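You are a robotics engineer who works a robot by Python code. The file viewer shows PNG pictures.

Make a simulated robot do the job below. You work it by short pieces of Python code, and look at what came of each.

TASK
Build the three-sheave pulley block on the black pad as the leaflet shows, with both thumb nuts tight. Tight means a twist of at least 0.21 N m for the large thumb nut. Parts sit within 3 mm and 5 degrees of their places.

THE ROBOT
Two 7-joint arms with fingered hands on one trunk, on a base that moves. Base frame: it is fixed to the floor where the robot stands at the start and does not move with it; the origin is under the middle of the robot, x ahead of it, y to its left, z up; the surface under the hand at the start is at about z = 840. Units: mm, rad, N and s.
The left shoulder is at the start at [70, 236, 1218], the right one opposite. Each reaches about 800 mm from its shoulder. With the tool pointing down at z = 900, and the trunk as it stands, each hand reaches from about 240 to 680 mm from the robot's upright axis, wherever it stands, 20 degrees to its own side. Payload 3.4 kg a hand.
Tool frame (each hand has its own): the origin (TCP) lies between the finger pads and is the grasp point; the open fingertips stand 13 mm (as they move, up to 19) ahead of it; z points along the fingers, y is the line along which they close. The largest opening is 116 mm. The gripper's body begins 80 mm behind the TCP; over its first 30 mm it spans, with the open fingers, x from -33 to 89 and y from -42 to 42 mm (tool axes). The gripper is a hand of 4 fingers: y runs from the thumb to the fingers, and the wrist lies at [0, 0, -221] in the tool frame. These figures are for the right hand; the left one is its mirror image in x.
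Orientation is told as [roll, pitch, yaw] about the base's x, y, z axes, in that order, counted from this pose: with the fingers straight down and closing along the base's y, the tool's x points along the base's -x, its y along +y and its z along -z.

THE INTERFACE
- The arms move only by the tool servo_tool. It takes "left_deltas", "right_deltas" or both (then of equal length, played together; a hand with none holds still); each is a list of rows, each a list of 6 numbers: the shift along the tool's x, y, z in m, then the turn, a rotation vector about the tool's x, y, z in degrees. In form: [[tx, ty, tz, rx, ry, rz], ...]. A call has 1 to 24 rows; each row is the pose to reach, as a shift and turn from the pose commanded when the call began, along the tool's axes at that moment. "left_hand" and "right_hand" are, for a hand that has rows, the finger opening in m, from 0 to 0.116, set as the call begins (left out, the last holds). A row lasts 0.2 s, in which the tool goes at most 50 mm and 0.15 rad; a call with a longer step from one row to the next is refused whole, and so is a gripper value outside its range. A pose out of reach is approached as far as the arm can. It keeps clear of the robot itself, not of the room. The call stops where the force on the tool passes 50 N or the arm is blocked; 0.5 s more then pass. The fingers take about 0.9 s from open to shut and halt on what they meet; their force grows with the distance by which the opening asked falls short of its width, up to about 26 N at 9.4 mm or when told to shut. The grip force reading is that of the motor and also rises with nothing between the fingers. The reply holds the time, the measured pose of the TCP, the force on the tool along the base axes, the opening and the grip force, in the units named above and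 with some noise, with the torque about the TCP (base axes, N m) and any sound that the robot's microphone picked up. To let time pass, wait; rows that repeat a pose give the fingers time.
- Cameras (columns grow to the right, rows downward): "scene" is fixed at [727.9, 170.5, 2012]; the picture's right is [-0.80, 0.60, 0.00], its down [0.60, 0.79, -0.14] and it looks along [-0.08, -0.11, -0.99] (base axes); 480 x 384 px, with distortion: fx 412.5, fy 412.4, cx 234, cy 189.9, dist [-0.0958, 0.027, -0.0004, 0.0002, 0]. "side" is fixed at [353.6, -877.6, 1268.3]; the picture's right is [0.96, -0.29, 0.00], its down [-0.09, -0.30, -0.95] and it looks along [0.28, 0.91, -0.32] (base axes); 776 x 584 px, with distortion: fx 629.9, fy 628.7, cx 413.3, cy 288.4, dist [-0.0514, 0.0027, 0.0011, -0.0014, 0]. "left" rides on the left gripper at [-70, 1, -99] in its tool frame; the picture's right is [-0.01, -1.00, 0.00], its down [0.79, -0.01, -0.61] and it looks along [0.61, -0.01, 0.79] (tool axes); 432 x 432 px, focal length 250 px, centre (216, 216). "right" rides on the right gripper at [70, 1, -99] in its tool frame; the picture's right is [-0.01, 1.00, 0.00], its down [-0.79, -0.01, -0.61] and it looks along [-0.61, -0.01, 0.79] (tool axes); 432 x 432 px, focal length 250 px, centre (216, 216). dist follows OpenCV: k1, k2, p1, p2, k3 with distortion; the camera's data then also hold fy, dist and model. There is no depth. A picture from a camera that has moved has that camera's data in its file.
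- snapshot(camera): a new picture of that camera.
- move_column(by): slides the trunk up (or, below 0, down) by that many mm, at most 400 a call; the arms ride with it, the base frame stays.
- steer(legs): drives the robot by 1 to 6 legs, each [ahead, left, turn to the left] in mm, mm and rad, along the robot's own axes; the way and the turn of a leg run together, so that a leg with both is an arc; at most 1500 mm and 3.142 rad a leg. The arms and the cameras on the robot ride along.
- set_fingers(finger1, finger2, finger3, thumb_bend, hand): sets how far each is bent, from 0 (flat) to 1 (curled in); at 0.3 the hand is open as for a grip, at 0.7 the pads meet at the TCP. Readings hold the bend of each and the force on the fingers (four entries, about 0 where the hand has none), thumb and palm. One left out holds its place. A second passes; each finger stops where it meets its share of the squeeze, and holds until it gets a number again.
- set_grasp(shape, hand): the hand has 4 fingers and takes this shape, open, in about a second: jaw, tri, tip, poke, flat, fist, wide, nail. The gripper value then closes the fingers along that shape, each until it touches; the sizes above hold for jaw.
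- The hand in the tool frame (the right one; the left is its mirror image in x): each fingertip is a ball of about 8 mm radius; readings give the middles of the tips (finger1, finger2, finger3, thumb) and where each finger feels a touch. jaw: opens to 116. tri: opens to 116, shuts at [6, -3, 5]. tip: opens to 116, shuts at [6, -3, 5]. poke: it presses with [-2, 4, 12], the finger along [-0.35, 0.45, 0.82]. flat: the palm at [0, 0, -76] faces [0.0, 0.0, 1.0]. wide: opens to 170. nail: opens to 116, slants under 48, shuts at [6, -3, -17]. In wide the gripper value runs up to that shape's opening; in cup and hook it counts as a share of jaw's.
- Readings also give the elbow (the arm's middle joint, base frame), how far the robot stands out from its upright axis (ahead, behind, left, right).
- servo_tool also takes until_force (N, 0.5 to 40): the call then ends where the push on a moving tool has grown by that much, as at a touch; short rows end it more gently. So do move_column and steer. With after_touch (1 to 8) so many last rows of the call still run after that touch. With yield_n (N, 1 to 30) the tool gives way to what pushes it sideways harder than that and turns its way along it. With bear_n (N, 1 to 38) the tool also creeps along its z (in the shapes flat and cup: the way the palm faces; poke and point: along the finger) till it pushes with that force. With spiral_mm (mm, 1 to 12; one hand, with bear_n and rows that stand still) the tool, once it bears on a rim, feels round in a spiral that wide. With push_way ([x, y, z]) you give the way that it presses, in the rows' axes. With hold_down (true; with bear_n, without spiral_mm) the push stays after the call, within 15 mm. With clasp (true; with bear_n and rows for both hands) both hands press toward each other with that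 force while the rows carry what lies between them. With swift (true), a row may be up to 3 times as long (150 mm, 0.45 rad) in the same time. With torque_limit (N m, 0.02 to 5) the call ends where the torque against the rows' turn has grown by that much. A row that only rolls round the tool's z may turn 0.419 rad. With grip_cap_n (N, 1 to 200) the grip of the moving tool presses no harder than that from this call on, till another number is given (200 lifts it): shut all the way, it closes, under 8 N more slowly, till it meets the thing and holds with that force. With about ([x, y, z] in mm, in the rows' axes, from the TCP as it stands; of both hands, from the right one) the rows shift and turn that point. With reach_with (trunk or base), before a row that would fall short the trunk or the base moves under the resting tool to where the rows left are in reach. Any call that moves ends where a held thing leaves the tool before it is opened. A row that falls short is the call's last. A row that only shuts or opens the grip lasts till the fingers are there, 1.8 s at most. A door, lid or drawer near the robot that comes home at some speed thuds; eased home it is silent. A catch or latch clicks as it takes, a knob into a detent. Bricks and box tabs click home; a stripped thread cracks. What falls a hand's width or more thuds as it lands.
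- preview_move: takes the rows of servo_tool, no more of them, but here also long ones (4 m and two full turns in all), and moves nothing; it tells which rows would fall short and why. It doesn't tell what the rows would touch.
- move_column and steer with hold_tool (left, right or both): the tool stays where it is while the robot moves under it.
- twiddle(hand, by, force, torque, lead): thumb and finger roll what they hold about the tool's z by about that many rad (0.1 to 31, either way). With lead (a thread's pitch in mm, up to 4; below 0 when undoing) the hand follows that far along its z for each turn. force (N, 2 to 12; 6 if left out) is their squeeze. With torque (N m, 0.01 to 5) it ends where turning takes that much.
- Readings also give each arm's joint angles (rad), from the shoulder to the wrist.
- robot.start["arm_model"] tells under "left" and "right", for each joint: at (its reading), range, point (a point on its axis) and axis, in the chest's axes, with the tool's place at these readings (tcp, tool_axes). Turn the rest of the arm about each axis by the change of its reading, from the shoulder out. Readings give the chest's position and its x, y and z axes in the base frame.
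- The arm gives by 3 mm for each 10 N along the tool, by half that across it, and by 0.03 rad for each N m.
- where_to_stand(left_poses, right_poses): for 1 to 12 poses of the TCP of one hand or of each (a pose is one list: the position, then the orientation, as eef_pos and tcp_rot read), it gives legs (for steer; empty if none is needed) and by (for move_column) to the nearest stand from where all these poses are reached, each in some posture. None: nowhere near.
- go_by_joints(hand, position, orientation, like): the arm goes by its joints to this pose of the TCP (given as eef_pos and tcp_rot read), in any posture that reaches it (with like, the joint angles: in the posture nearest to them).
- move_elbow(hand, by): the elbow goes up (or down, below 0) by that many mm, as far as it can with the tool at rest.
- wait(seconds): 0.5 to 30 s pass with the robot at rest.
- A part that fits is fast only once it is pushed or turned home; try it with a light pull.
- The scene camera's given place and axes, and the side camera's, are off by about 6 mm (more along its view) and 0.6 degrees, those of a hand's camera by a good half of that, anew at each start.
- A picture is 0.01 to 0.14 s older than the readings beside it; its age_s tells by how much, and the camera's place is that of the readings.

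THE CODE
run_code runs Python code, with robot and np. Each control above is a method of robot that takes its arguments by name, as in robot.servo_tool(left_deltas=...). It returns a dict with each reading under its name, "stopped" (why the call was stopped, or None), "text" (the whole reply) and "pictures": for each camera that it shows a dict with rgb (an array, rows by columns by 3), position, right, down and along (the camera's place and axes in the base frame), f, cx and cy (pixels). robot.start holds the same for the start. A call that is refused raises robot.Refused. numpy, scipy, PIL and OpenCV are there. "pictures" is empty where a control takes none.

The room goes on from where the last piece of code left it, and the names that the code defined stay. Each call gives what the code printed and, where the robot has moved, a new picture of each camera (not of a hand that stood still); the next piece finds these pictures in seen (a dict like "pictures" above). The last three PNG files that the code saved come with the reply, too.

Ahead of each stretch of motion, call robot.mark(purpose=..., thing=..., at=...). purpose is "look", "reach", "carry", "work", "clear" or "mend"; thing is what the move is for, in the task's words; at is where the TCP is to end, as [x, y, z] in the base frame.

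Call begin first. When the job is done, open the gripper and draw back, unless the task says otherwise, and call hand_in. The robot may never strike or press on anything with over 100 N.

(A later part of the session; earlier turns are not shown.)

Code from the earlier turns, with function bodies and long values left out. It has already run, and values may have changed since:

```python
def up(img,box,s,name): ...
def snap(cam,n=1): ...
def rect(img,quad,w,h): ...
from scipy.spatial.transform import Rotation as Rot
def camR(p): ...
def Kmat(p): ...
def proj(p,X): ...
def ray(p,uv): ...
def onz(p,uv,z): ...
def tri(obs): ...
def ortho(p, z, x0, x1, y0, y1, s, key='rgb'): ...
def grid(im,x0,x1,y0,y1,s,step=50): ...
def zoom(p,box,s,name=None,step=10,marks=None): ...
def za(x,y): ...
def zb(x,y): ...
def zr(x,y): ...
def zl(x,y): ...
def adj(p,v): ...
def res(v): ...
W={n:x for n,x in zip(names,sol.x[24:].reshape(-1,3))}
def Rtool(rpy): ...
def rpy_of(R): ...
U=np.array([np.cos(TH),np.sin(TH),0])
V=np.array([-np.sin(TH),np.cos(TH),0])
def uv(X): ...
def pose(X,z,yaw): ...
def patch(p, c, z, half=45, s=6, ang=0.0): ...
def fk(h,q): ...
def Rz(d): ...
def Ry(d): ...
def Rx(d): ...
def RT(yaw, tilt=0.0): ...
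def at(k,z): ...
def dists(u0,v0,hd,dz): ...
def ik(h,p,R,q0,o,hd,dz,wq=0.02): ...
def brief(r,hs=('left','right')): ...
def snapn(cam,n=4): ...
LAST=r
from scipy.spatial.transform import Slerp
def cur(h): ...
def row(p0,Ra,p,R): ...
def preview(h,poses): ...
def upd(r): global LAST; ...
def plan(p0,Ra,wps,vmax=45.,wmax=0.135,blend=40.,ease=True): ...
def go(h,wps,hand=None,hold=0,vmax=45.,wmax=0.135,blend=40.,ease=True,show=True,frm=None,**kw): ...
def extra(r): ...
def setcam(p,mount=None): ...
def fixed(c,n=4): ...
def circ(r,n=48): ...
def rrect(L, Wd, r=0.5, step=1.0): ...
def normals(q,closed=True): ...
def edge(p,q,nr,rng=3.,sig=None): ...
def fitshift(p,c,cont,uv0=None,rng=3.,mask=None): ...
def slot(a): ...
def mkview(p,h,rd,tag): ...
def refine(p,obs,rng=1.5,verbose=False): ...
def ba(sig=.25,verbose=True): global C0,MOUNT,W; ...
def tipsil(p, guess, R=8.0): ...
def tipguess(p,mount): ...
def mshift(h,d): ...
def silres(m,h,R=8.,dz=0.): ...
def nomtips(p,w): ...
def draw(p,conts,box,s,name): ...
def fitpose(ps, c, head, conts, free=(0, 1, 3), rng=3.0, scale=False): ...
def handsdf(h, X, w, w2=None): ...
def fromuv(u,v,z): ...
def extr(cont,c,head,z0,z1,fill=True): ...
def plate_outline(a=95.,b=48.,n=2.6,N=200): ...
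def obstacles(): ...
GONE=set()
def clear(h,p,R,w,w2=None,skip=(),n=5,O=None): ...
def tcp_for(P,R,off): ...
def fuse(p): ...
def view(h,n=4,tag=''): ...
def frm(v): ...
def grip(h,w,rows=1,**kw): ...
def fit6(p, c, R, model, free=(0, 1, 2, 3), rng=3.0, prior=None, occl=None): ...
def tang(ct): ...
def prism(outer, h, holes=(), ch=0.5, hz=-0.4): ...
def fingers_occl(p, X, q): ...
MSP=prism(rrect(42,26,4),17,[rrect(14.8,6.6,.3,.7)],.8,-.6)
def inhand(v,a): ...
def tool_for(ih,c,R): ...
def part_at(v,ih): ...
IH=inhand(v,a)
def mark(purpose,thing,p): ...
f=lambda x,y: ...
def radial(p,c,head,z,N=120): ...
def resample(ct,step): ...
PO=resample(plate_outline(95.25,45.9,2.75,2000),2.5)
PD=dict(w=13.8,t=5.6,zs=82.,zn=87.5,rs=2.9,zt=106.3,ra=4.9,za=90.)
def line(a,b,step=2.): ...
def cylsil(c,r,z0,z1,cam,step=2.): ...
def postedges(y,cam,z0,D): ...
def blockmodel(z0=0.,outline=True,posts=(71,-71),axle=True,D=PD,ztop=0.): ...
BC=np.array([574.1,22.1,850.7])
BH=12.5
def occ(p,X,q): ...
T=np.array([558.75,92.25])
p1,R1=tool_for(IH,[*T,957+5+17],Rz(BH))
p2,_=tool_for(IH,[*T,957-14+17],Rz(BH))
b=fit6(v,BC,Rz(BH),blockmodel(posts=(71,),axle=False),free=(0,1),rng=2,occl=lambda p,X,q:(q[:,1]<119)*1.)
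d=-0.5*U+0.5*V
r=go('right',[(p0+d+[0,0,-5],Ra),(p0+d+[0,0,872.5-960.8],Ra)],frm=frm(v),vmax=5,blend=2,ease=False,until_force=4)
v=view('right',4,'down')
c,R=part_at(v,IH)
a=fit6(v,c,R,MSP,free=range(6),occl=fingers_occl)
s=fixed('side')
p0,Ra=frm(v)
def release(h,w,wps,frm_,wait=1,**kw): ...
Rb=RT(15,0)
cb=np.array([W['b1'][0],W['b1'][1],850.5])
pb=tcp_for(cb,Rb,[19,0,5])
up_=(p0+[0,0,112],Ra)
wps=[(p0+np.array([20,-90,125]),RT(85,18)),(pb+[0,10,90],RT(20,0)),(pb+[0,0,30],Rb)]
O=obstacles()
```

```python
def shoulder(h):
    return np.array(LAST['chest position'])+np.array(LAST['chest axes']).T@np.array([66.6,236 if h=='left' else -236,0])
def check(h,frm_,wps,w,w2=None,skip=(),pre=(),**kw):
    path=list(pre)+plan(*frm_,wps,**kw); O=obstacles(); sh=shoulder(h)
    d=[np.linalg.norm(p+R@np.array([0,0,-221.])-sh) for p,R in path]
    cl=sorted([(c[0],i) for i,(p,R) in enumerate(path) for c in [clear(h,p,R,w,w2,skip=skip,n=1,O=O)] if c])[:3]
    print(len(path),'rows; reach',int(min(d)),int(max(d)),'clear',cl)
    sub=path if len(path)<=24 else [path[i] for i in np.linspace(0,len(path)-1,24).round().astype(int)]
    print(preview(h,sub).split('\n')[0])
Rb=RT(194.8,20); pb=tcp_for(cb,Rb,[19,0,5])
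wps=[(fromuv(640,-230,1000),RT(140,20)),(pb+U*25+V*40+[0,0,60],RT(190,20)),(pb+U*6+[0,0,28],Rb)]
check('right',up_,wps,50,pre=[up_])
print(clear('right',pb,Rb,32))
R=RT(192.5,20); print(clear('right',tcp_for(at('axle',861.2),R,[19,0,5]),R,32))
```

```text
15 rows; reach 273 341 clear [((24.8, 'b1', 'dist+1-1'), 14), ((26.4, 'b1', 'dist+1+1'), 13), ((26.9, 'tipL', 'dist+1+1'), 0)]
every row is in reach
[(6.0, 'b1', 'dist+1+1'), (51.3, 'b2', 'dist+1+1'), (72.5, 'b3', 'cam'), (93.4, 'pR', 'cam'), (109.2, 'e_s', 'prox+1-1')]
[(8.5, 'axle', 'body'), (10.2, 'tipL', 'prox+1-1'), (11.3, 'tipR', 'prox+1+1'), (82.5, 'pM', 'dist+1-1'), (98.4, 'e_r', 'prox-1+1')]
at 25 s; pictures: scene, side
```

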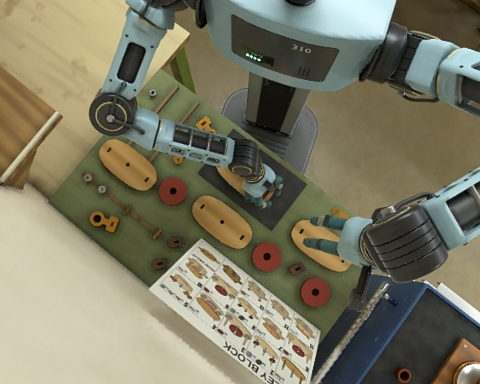

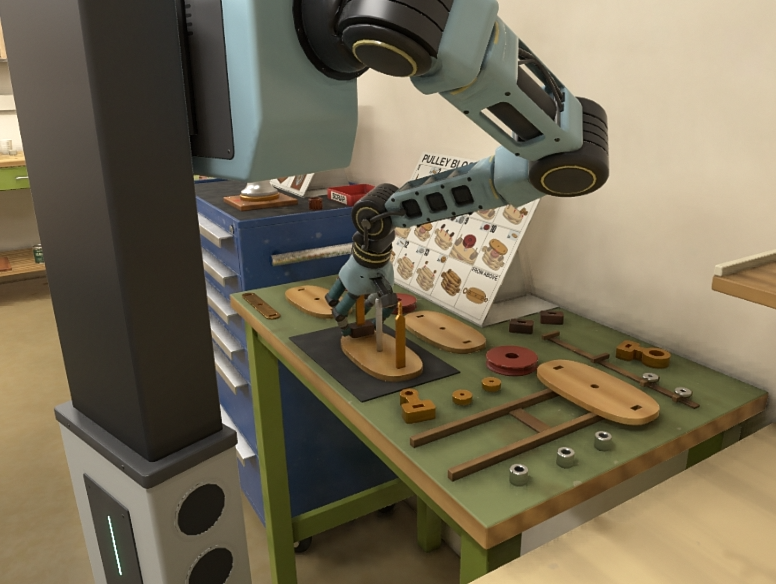

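```python
r=release('right',49,[up_],(p0,Ra),wait=2,vmax=35)
mark('reach','bush',pb)
r=go('right',wps,hand=32,frm=up_,hold=2); extra(r)
v=view('right',4,'pre b1'); s=fixed('side')
MB=prism(circ(10,60),16.5,[circ(5.6,36)],.8,-.5)
a=fit6(v,at('b1',856.5),Rz(0),MB,free=(0,1),rng=4,occl=fingers_occl); print(a['c'],a['e'])
zoom(v,(140,60,290,210),7,'a.png',20,a['pts'][0]); zoom(s,(320,260,450,395),7,'b.png')
```

```text
t 27.9 stopped: None
  right [557.5, 103.5, 991.1] [  0.29 -24.92 102.67] F [0.4, -0.1, -0.3] w 48.9 g 0.0 q [1.257, 0.374, -1.78, 2.105, -2.25, 1.091, 2.225]
  > right joints allow a turn about the tool's z of: [1.571, -4.538]
t 31.6 stopped: None
  right [632.0, -348.0, 885.3] [  -0.4   -20.05 -164.95] F [0.1, -0.1, -0.4] w 33.0 g 0.0 q [1.168, 1.705, -2.196, 2.274, -1.953, 0.979, -0.627]
  err [ 1.59 -3.53 -4.4 ] [0.35 0.15 0.11]
  > right joints allow a turn about the tool's z of: [3.665, -2.269]
view 10 pre b1 tcp [ 631.57 -347.19  885.67] d [-0.87  1.63  0.74]
[ 641.02 -341.04  856.5 ] 0.1883163241209595
at 32 s; pictures: scene, right, side, a.png, b.png
```

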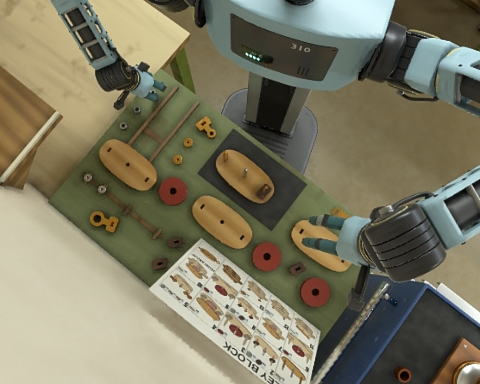

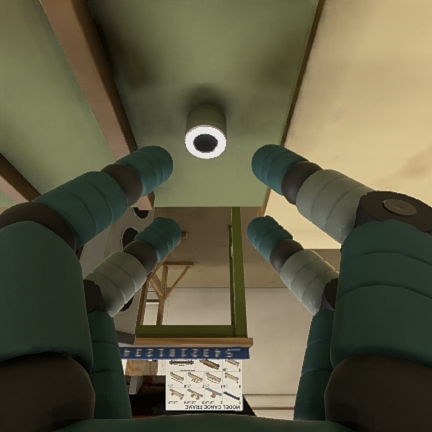

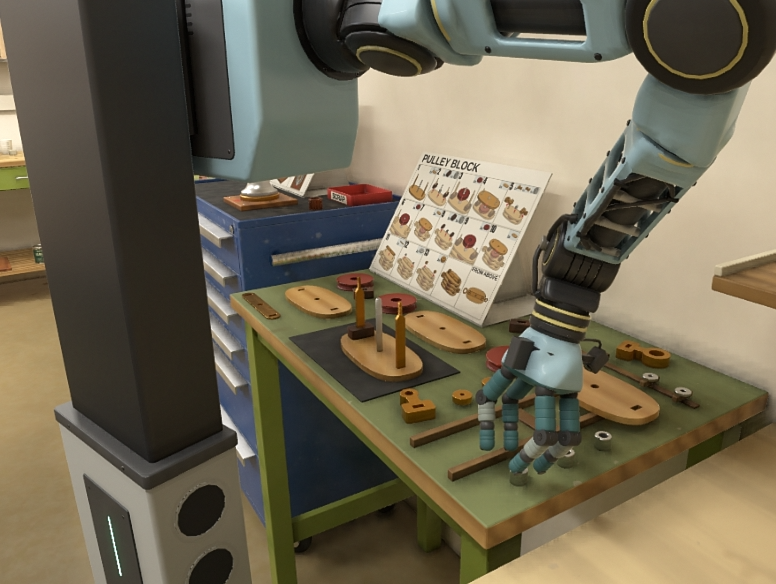

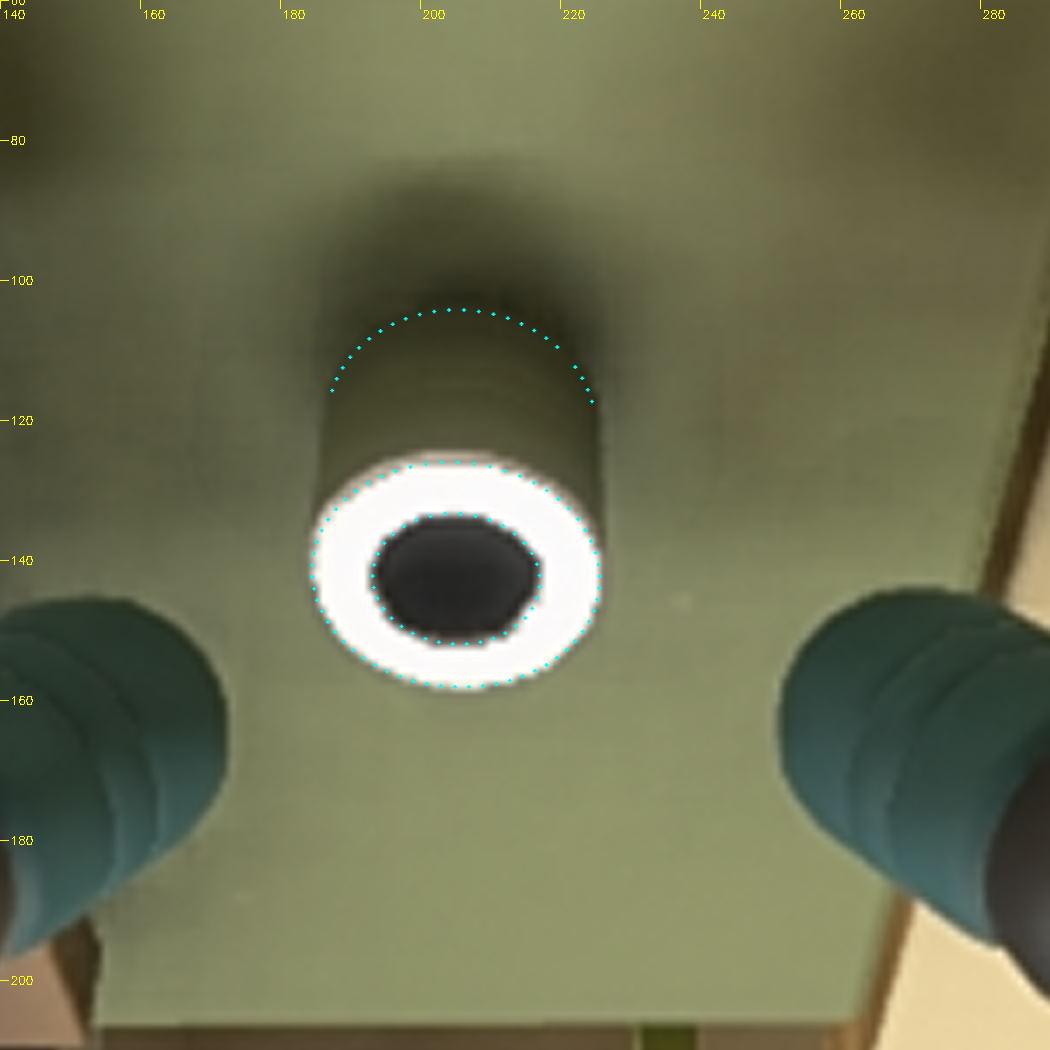

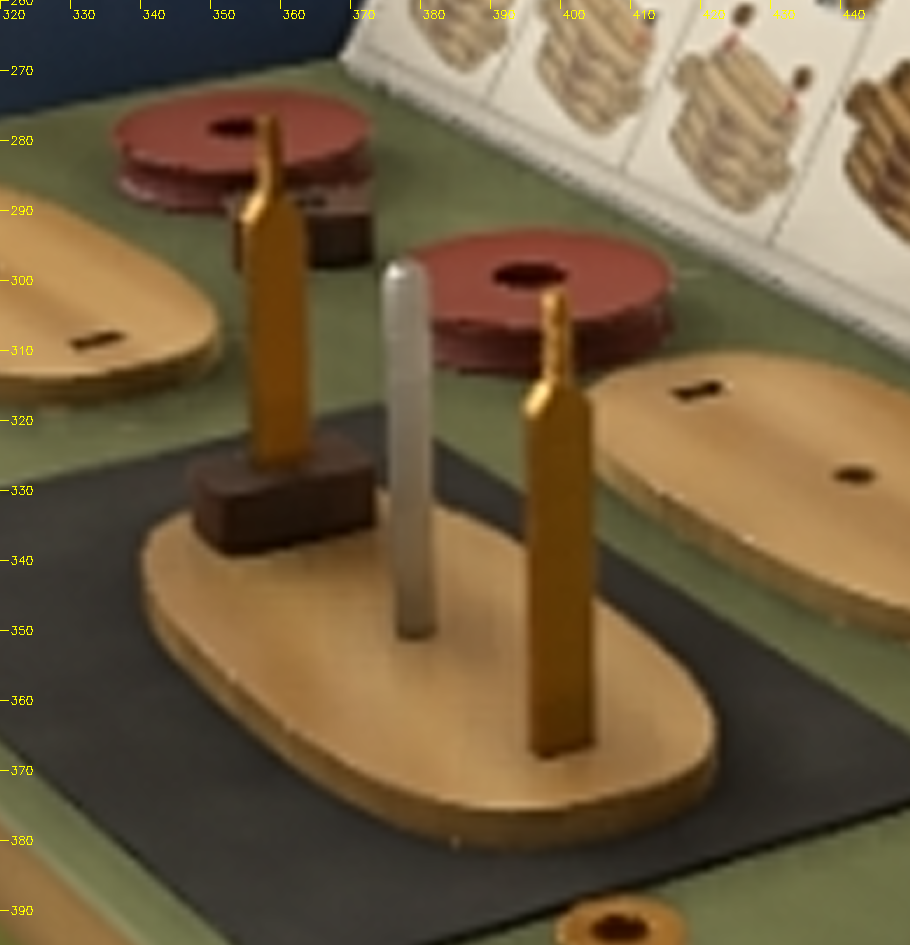

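```python
MB=prism(circ(10,60),17,[circ(5.65,36)],.8,-.5)
a=fit6(v,at('b1',857),Rz(0),MB,free=(0,1,2),rng=3,occl=fingers_occl); print(a['c'],a['e'])
v['obs']['b1']=proj(v,a['c']-[0,0,.7])[0]
cb=np.array([641.0,-341.1,850.3]); pb=tcp_for(cb,Rb,[19,0,5])
r=go('right',[(pb+[0,0,14],Rb),(pb,Rb)],frm=frm(v),vmax=10,blend=6,until_force=5); extra(r)
if not r['stopped']: r=grip('right',11,grip_cap_n=12); print(r.get('right_touch'))
v=view('right',4,'grip b1')
a=fit6(v,np.array([641,-341.1,857]),Rz(0),MB,free=(0,1,2),rng=4,occl=fingers_occl); print(a['c'],a['e'])
IH=inhand(v,a); print(IH[0])
zoom(v,(140,90,290,260),7,'a.png',20,a['pts'][0])
```

```text
[ 641.32 -340.99  856.87] 0.2004103039028453
t 33.9 stopped: None
  right [625.5, -342.2, 861.5] [  -0.06  -19.82 -165.13] F [0.4, 0.7, -0.6] w 33.0 g 0.1 q [1.127, 1.6, -2.231, 2.217, -2.005, 0.901, -0.539]
  err [0.11 3.02 0.  ] [ 0.1  -0.16  0.05]
  > right joints allow a turn about the tool's z of: [3.491, -2.443]
t 35.4 stopped: None
  right [625.4, -342.2, 861.4] [  -0.06  -19.82 -165.13] F [0.4, 0.5, 0.1] w 14.6 g 8.6 q [1.127, 1.599, -2.232, 2.217, -2.004, 0.901, -0.539]
  tips [[19.1, 15.1, 3.7], [-19.0, 4.9, 1.2], [-19.3, -6.9, -0.1], [19.5, -15.4, 4.7]] ff [8.0, 0.0, 0.1, 0.0, 8.3, 0.1]
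  > right joints allow a turn about the tool's z of: [3.491, -2.443]
[[17.5, 10.0, 5.1], None, None, [19.3, -10.2, 3.9]]
view 11 grip b1 tcp [ 624.84 -342.31  861.53] d [-1.12 -0.23  0.26]
[ 642.5  -340.97  858.48] 0.22095126300179985
[17.42  3.23 -3.03]
at 35 s; pictures: scene, right, side, a.png
```

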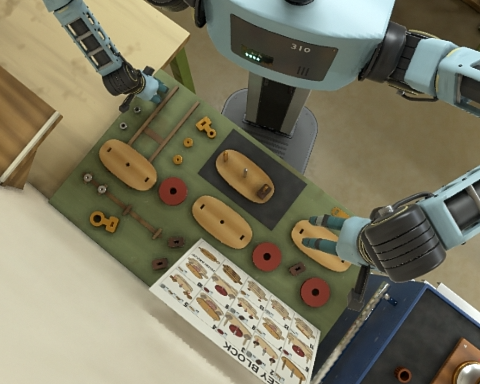

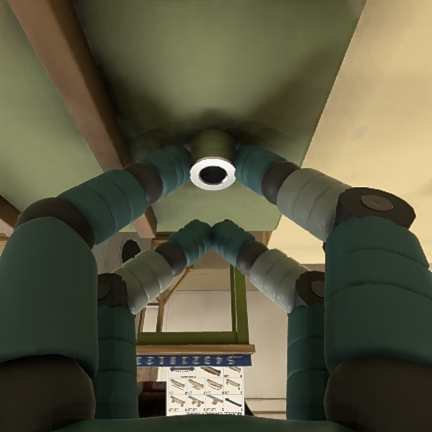

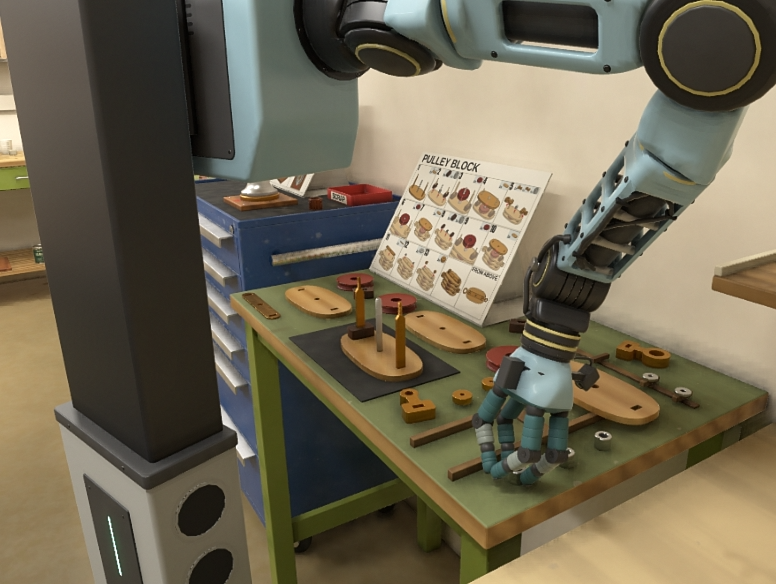

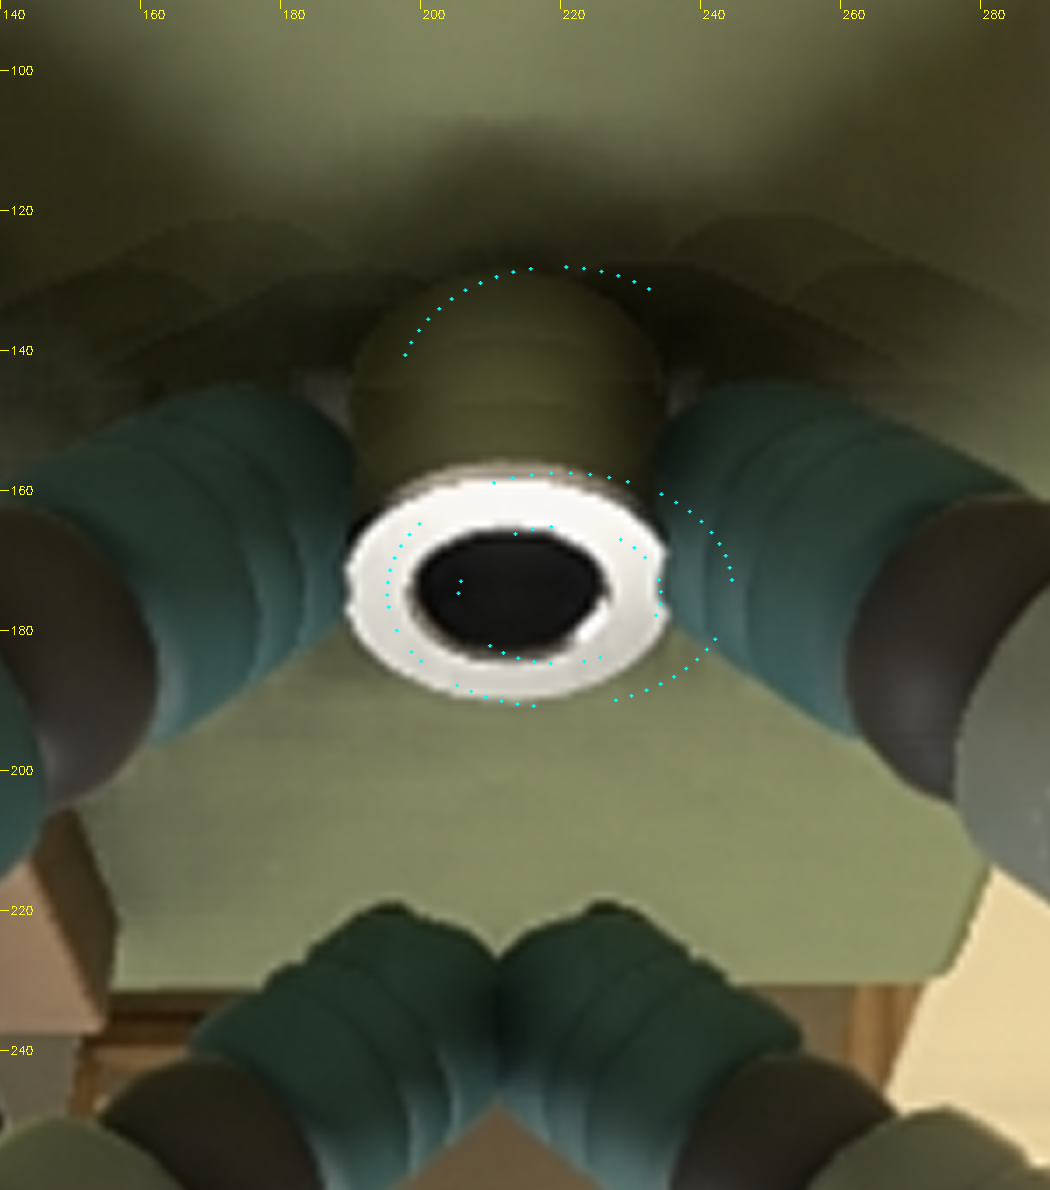

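```python
c0=v['tp']+v['tR']@np.array([16.7,0.3,-1.6])
a=fit6(v,c0,Rz(0),MB,free=(0,1,2),rng=4); print(a['c'],a['e'])
IH=inhand(v,a); print(IH[0]); zoom(v,(170,115,260,200),10,'a.png',20,a['pts'][0])
def plan(p0,Ra,wps,vmax=45.,wmax=0.135,blend=40.,ease=True):
    Ps=[p0]+[np.array(w[0],float) for w in wps]; Rs=[Ra]+[w[1] for w in wps]
    L=[max(np.linalg.norm(Ps[i+1]-Ps[i])/vmax,Rot.from_matrix(Rs[i].T@Rs[i+1]).magnitude()/wmax,1e-3) for i in range(len(wps))]
    S=np.r_[0,np.cumsum(L)]; sl=Slerp(S,Rot.from_matrix(Rs)); Ps=np.array(Ps)
    def P(s): return np.array([np.interp(s,S,Ps[:,k]) for k in range(3)])
    def Pb(s):
        for i in range(1,len(S)-1):
            b=min(blend/vmax,L[i-1]/2,L[i]/2)
            if b>0 and abs(s-S[i])<b:
                t=(s-S[i]+b)/(2*b); return (1-t)**2*P(S[i]-b)+2*t*(1-t)*Ps[i]+t*t*P(S[i]+b)
        return P(s)
    T=S[-1]
    if ease and T>2.2:
        head,tail=([.45,.8],[.75,.5,.3,.12]) if vmax>20 else ([.7],[.5])
        w=np.r_[head,np.ones(max(0,int(np.ceil(T-sum(head)-sum(tail))))),tail]
    else: w=np.ones(max(1,int(np.ceil(T))))
    ss=np.cumsum(w)/w.sum()*T; ss[-1]=T
    return [(Pb(s),sl(min(s,T)).as_matrix()) for s in ss]
GONE.add('b1')
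def round_pose(IH,c,yaw):
    # tool pose that holds a round part upright with its top centre at c, the tool heading about yaw
    R=IH[1].T; hd_=np.degrees(np.arctan2(R[1,1],R[0,1]))-90
    return tool_for(IH,c,Rz(yaw-hd_))
AX=np.array([574.2,22.8])
ph,Rh=round_pose(IH,[*AX,940.8+16+17],192.5); print(np.degrees(rpy_of(Rh)))
p0,Ra=frm(v)
wps=[(p0+U*10+V*10+[0,0,40],Ra),(fromuv(615,-330,985),Ra),(ph+U*12-V*45+[0,0,22],Rh),(ph,Rh)]
check('right',frm(v),wps,14,0)
```

```text
[ 639.44 -338.79  856.07] 0.23659073980457176
[15.97  0.34  0.05]
[  -0.07  -19.79 -167.47]
14 rows; reach 276 375 clear [((20.8, 'axle', 'dist+1+1'), 13), ((22.2, 'axle', 'dist+1-1'), 12), ((26.9, 'axle', 'dist+1-1'), 11)]
every row is in reach
at 35 s; pictures: scene, side, a.png
```

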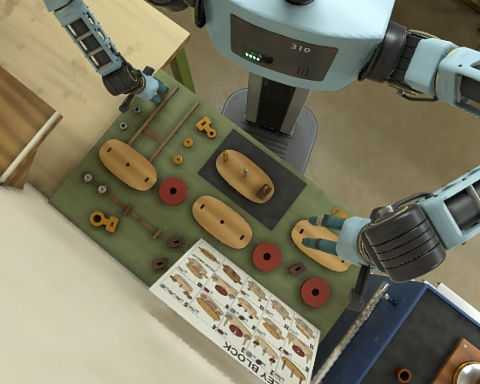

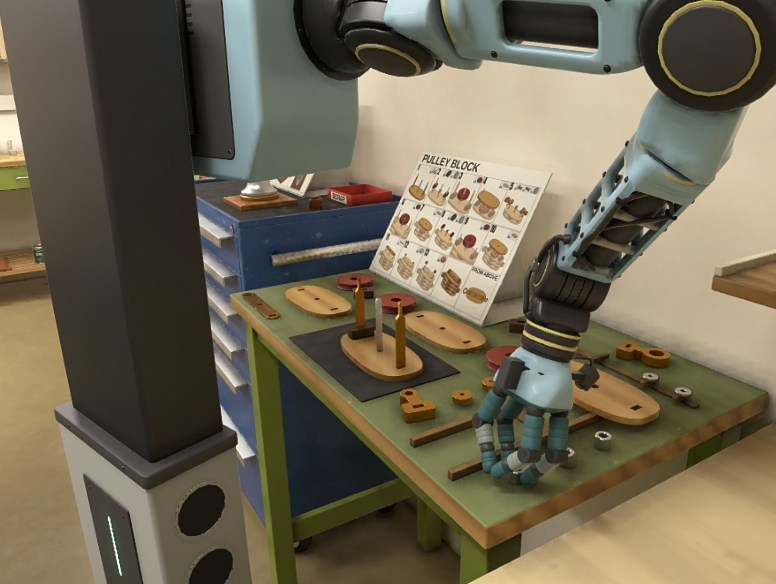

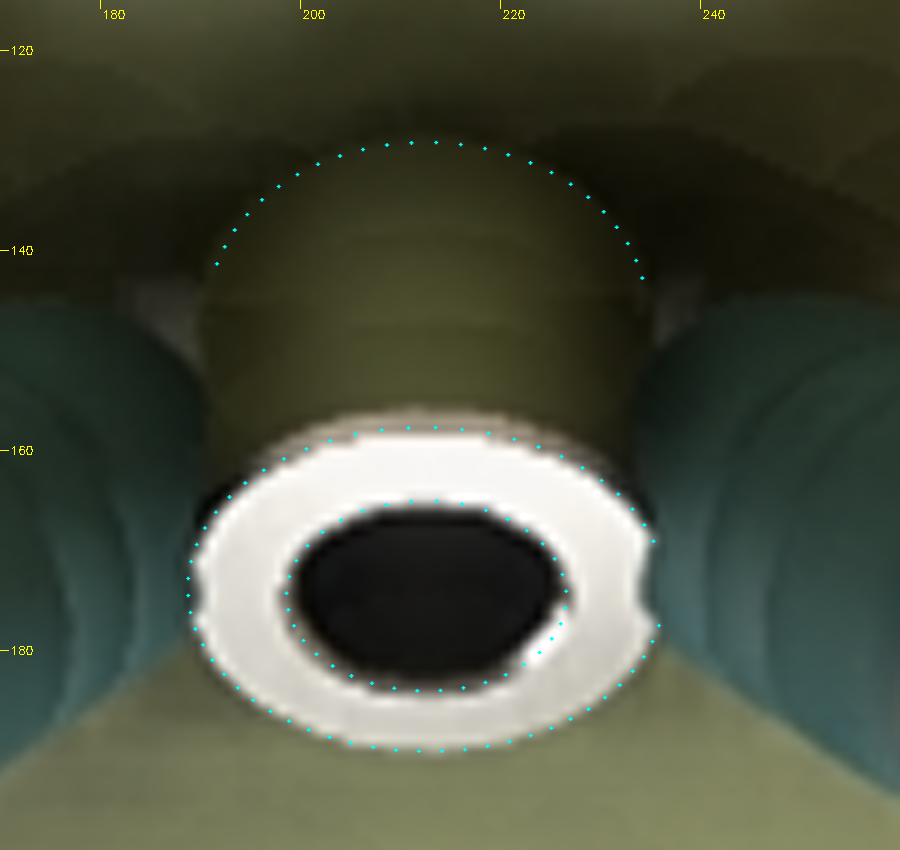

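```python
mark('carry','bush',round_pose(IH,[*AX,867.7],192.5)[0])
r=go('right',wps,frm=frm(v),hold=3); extra(r)
v=view('right',6,'hover axle')
c,R=part_at(v,IH); a=fit6(v,c,R,MB,free=(0,1),rng=3); print(a['c'],a['x'],a['e'])
b=fit6(v,BC,Rz(BH),blockmodel(),free=(0,1,2,3),rng=4,occl=fingers_occl); print(b['c'],b['head'],b['e'])
zoom(v,(40,0,400,240),4.4,'a.png',20,np.vstack([a['pts'][0],b['pts'][0]]))
```

```text
t 40.3 stopped: None
  right [559.1, 18.9, 978.3] [  -0.06  -19.77 -167.36] F [-0.1, 1.0, -0.8] w 13.6 g 4.2 q [1.265, 0.415, -1.723, 1.96, -1.609, 1.309, 0.318]
  err [-0.37 -0.98 -0.96] [-0.01 -0.03  0.12]
  > right joints allow a turn about the tool's z of: [2.618, -3.316]
view 12 hover axle tcp [558.82  19.87 979.07] d [-0.56  1.94  1.54]
[574.91  23.27 973.61] [1.37 0.45 0.   0.   0.   0.  ] 0.40183307352132047
[574.34  22.35 852.78] 12.254928916230588 0.247922763238885
at 40 s; pictures: scene, right, side, a.png
```

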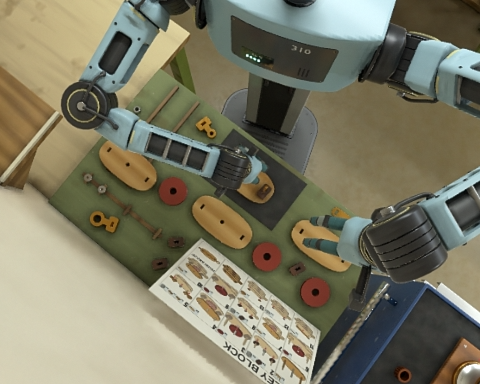

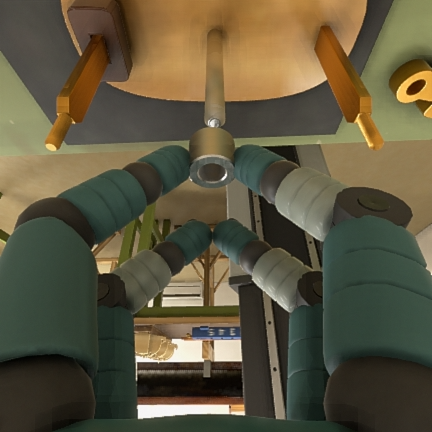

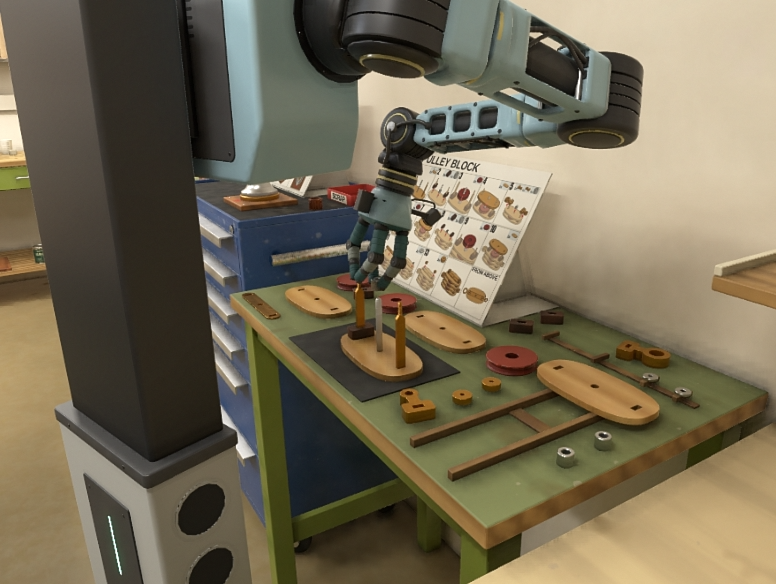

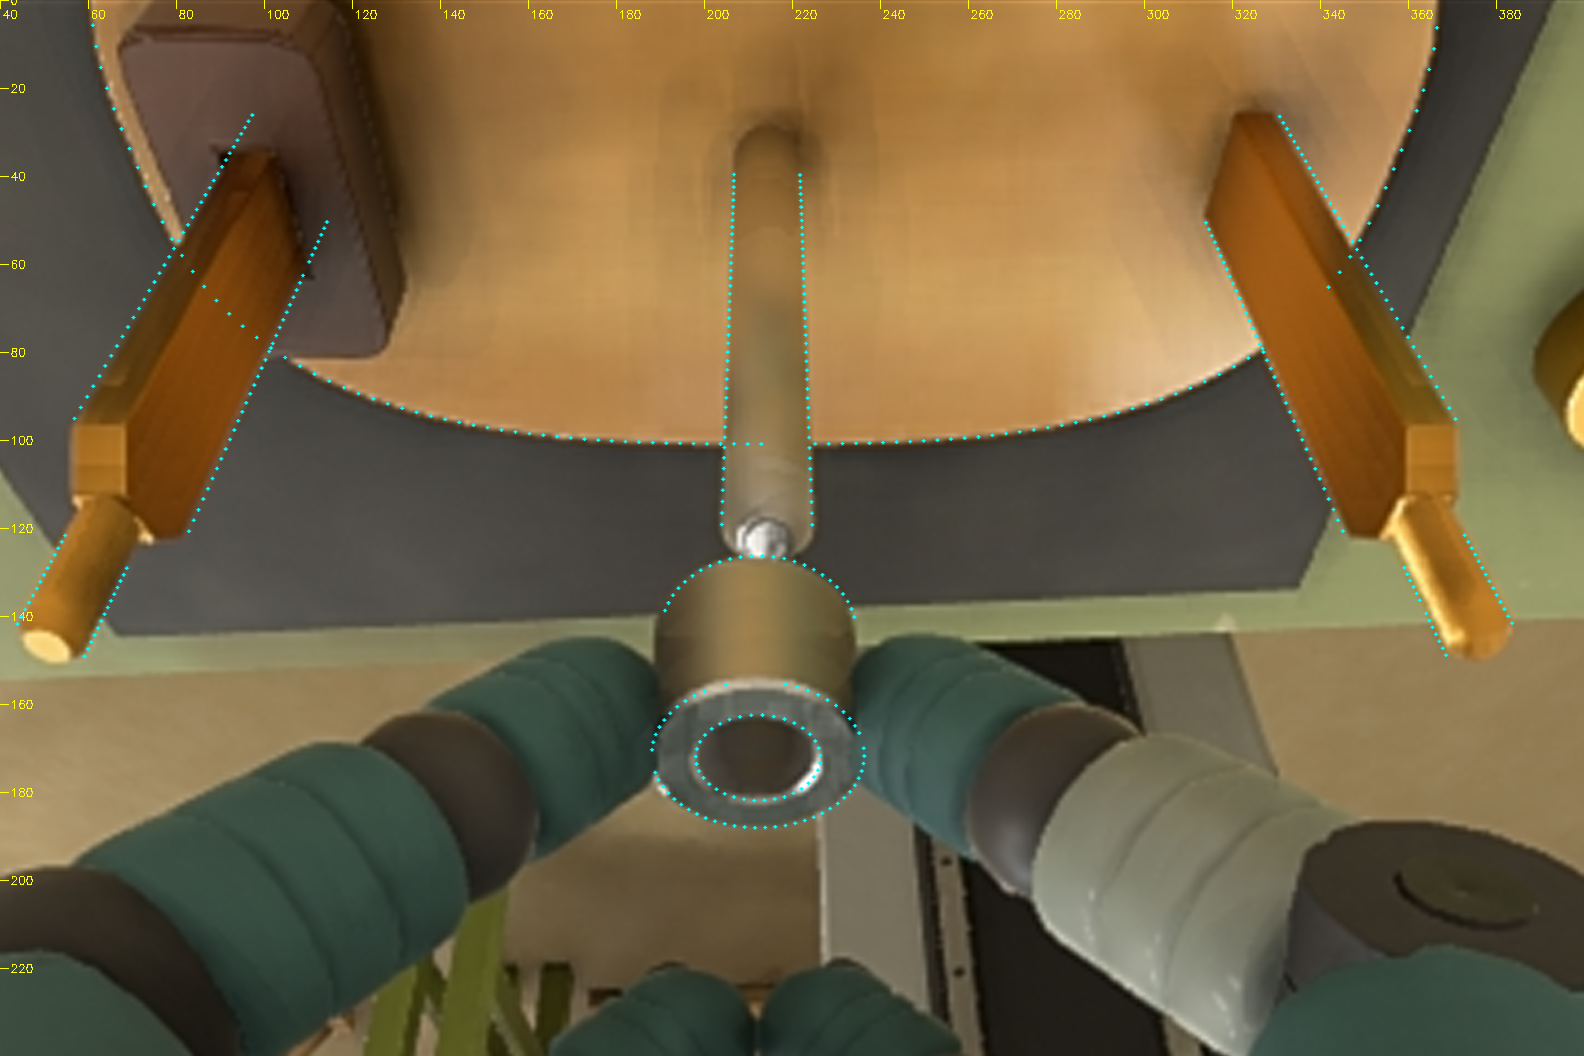

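```python
BH=12.35
p0,Ra=frm(v); d=np.array([-.2,-.6,0])
r=go('right',[(p0+d+[0,0,-5],Ra),(p0+d+[0,0,-108],Ra)],frm=frm(v),vmax=5,blend=2,ease=False,until_force=3.5); extra(r)
v=view('right',4,'bush down')
c,R=part_at(v,IH); print(c)
s=fixed('side'); zoom(s,(320,260,450,395),7,'a.png')
```

```text
t 45.6 stopped: stopped in row 22 (right hand): the force on the tool changed by as much as was asked; the commanded pose now lies on the row's line, as far along as the tool got
  right [559.1, 18.2, 874.6] [  -0.06  -19.77 -167.36] F [-0.2, 0.2, 1.1] w 14.0 g 4.3 q [1.1, 0.344, -1.859, 1.721, -1.751, 1.143, 0.194]
  err [ 0.48 -1.07  3.53] [-0.01 -0.01  0.01]
  > right joints allow a turn about the tool's z of: [2.793, -3.142]
  > stopped in row 22 (right hand): the force on the tool changed by as much as was asked; the commanded pose now lies on the row's line, as far along as the tool got
view 13 bush down tcp [558.63  19.04 874.92] d [-0.95  1.68  0.63]
[573.35  21.99 869.46]
at 46 s; pictures: scene, right, side, a.png
```

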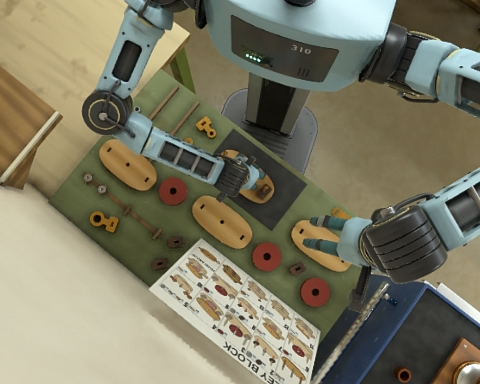

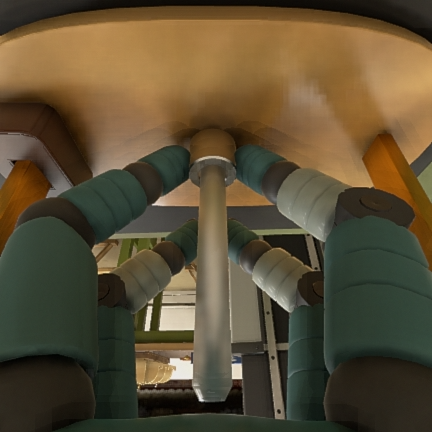

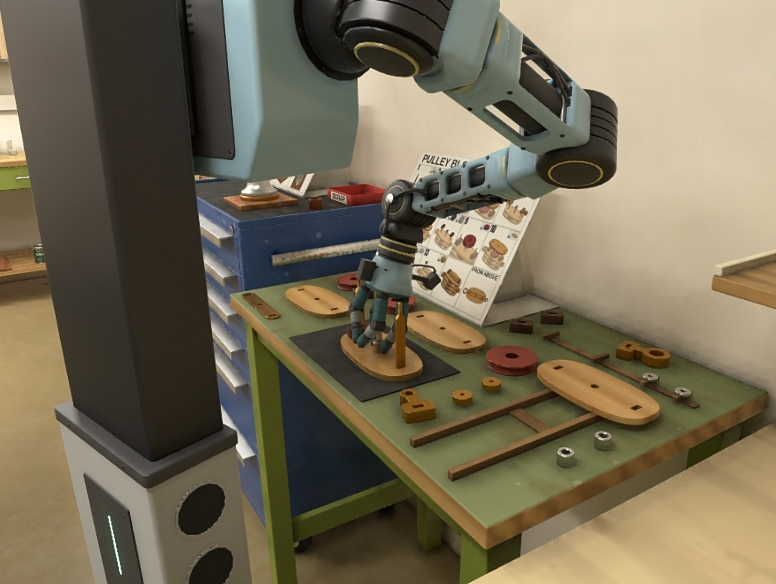

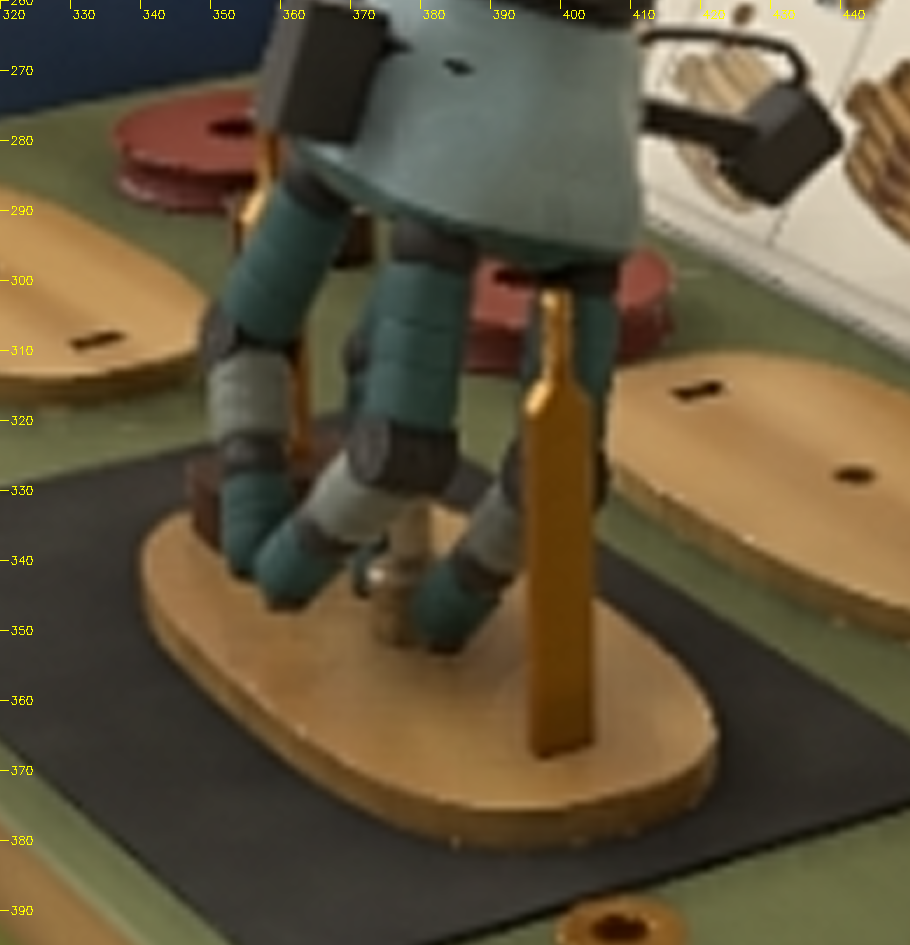

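```python
BC=np.array([574.2,22.5,852.3])
STACK={}
_obst=obstacles
def obstacles():
    O=_obst()
    for k in ['tipL','tipR','axle']: O.pop(k)
    Rb_=Rz(BH)
    for k,y in [('tipL',71),('tipR',-71)]:
        c=BC+Rb_@[0,y,0]; O[k]=np.vstack([extr(rrect(14,6),c,BH,852,935),extr(circ(3,8),c,0,935,958)])
    O['axle']=extr(circ(5,16),BC,0,852,942)
    O['base']=extr(PO,BC,BH,843,852.3)
    for k,f_ in STACK.items(): O[k]=f_()
    return O
def bpt(y,z,x=0): return BC+Rz(BH)@np.array([x,y,0.])+[0,0,z]
STACK['s1L']=lambda:extr(rrect(42,26,4,2),bpt(71,0),BH,852,869.3)
STACK['s1R']=lambda:extr(rrect(42,26,4,2),bpt(-71,0),BH,852,869.3)
for yaw in [105,125,140,155]:
    R=RT(yaw); print(yaw,clear('right',tcp_for(at('shR',849),R,[0,0,5]),R,88,skip=['shR'],n=2),clear('right',tcp_for(bpt(0,9),R,[0,0,5]),R,84,skip=['base'],n=3))
p0,Ra=frm(v); up_=(p0+[0,0,104],Ra)
Rs=RT(130); ps=tcp_for(at('shR',849),Rs,[0,0,5])
wps=[(fromuv(650,-180,985),RT(160,10)),(ps+[0,0,45],Rs)]
check('right',up_,wps,88,pre=[up_])
```

```text
105 [(16.5, 'n2', 'dist+1+1'), (32.9, 'pR', 'dist+1-1')] [(4.3, 'axle', 'body'), (7.2, 'tipR', 'cam'), (16.2, 'tipL', 'blk')]
125 [(15.4, 'n2', 'dist+1+1'), (38.1, 'pR', 'dist+1+1')] [(4.3, 'axle', 'body'), (17.7, 'tipL', 'blk'), (19.0, 'tipR', 'cam')]
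140 [(18.8, 'n2', 'dist-1+1'), (23.5, 'pR', 'dist+1+1')] [(4.3, 'axle', 'body'), (7.4, 's1L', 'dist-1-1'), (7.4, 's1R', 'dist+1+1')]
155 [(9.0, 'pR', 'dist+1+1'), (13.8, 'n2', 'dist-1+1')] [(-2.8, 's1L', 'dist-1-1'), (-2.8, 's1R', 'dist+1+1'), (4.3, 'axle', 'body')]
13 rows; reach 352 388 clear [((8.7, 'tipR', 'dist+1+1'), 1), ((10.8, 'tipL', 'dist+1-1'), 0), ((15.1, 'tipR', 'dist+1+1'), 2)]
every row is in reach
at 46 s; pictures: scene, side
```

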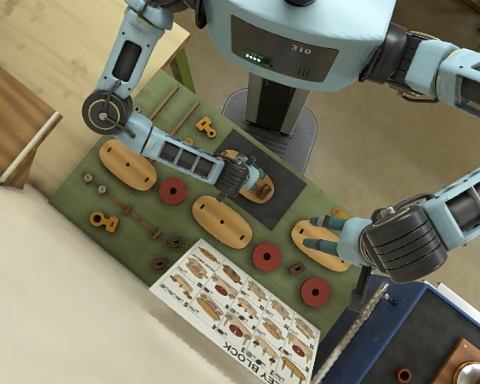

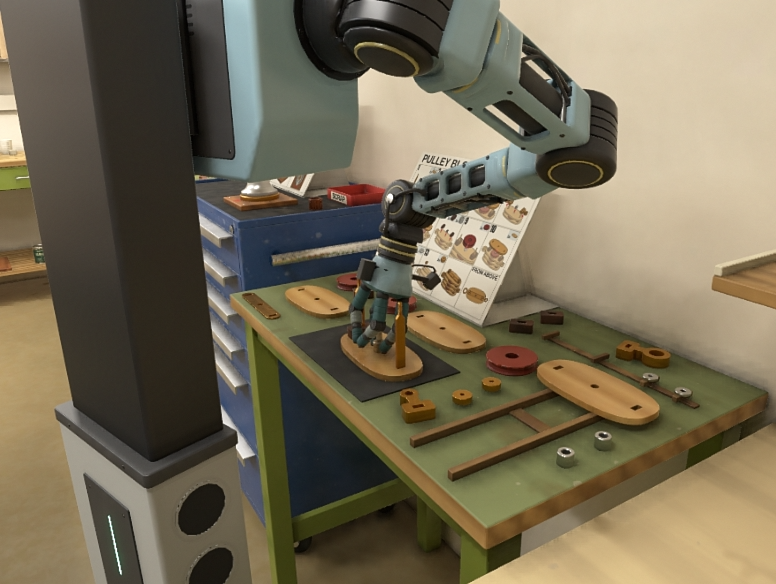

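```python
up_=(p0+[0,0,112],Ra)
Rs=RT(124); ps=tcp_for(at('shR',849),Rs,[0,0,5])
wps=[(fromuv(640,-180,995),RT(160,10)),(ps+[0,0,45],Rs)]
mark('clear','bush',up_[0])
r=release('right',27,[up_],(p0,Ra),wait=1,vmax=40)
mark('reach','sheave',ps)
r=go('right',wps,hand=88,frm=up_,hold=2); extra(r)
v=view('right',4,'pre shR'); vR=v
s=fixed('side'); zoom(s,(320,260,450,395),7,'b.png')
MSH=prism(circ(40,160),15.5,[circ(10.5,48)],.5,-.4)
a=fit6(v,at('shR',855.5),Rz(0),MSH,free=(0,1),rng=4,occl=fingers_occl); print(a['c'],a['e'])
zoom(v,(90,0,340,230),5,'a.png',20,a['pts'][0])
```

```text
t 48.0 stopped: None
  right [559.0, 18.4, 984.8] [  -0.11  -19.71 -167.42] F [-0.8, 0.6, -0.1] w 27.4 g 0.2 q [1.271, 0.424, -1.719, 1.972, -1.606, 1.314, 0.321]
  > right joints allow a turn about the tool's z of: [2.618, -3.316]
t 51.0 stopped: None
  right [764.0, -66.1, 899.6] [  0.11   0.46 123.99] F [-0.5, 1.2, 0.9] w 88.9 g 0.1 q [1.203, 0.834, -1.806, 1.881, -1.995, 1.187, 1.154]
  err [0.34 0.19 0.6 ] [-0.44 -0.16 -0.01]
  > right joints allow a turn about the tool's z of: [1.92, -4.189]
view 14 pre shR tcp [764.46 -66.18 899.15] d [ 0.92 -0.15 -0.91]
[764.37 -65.54 855.5 ] 0.34418288961256915
at 51 s; pictures: scene, right, side, b.png, a.png
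```

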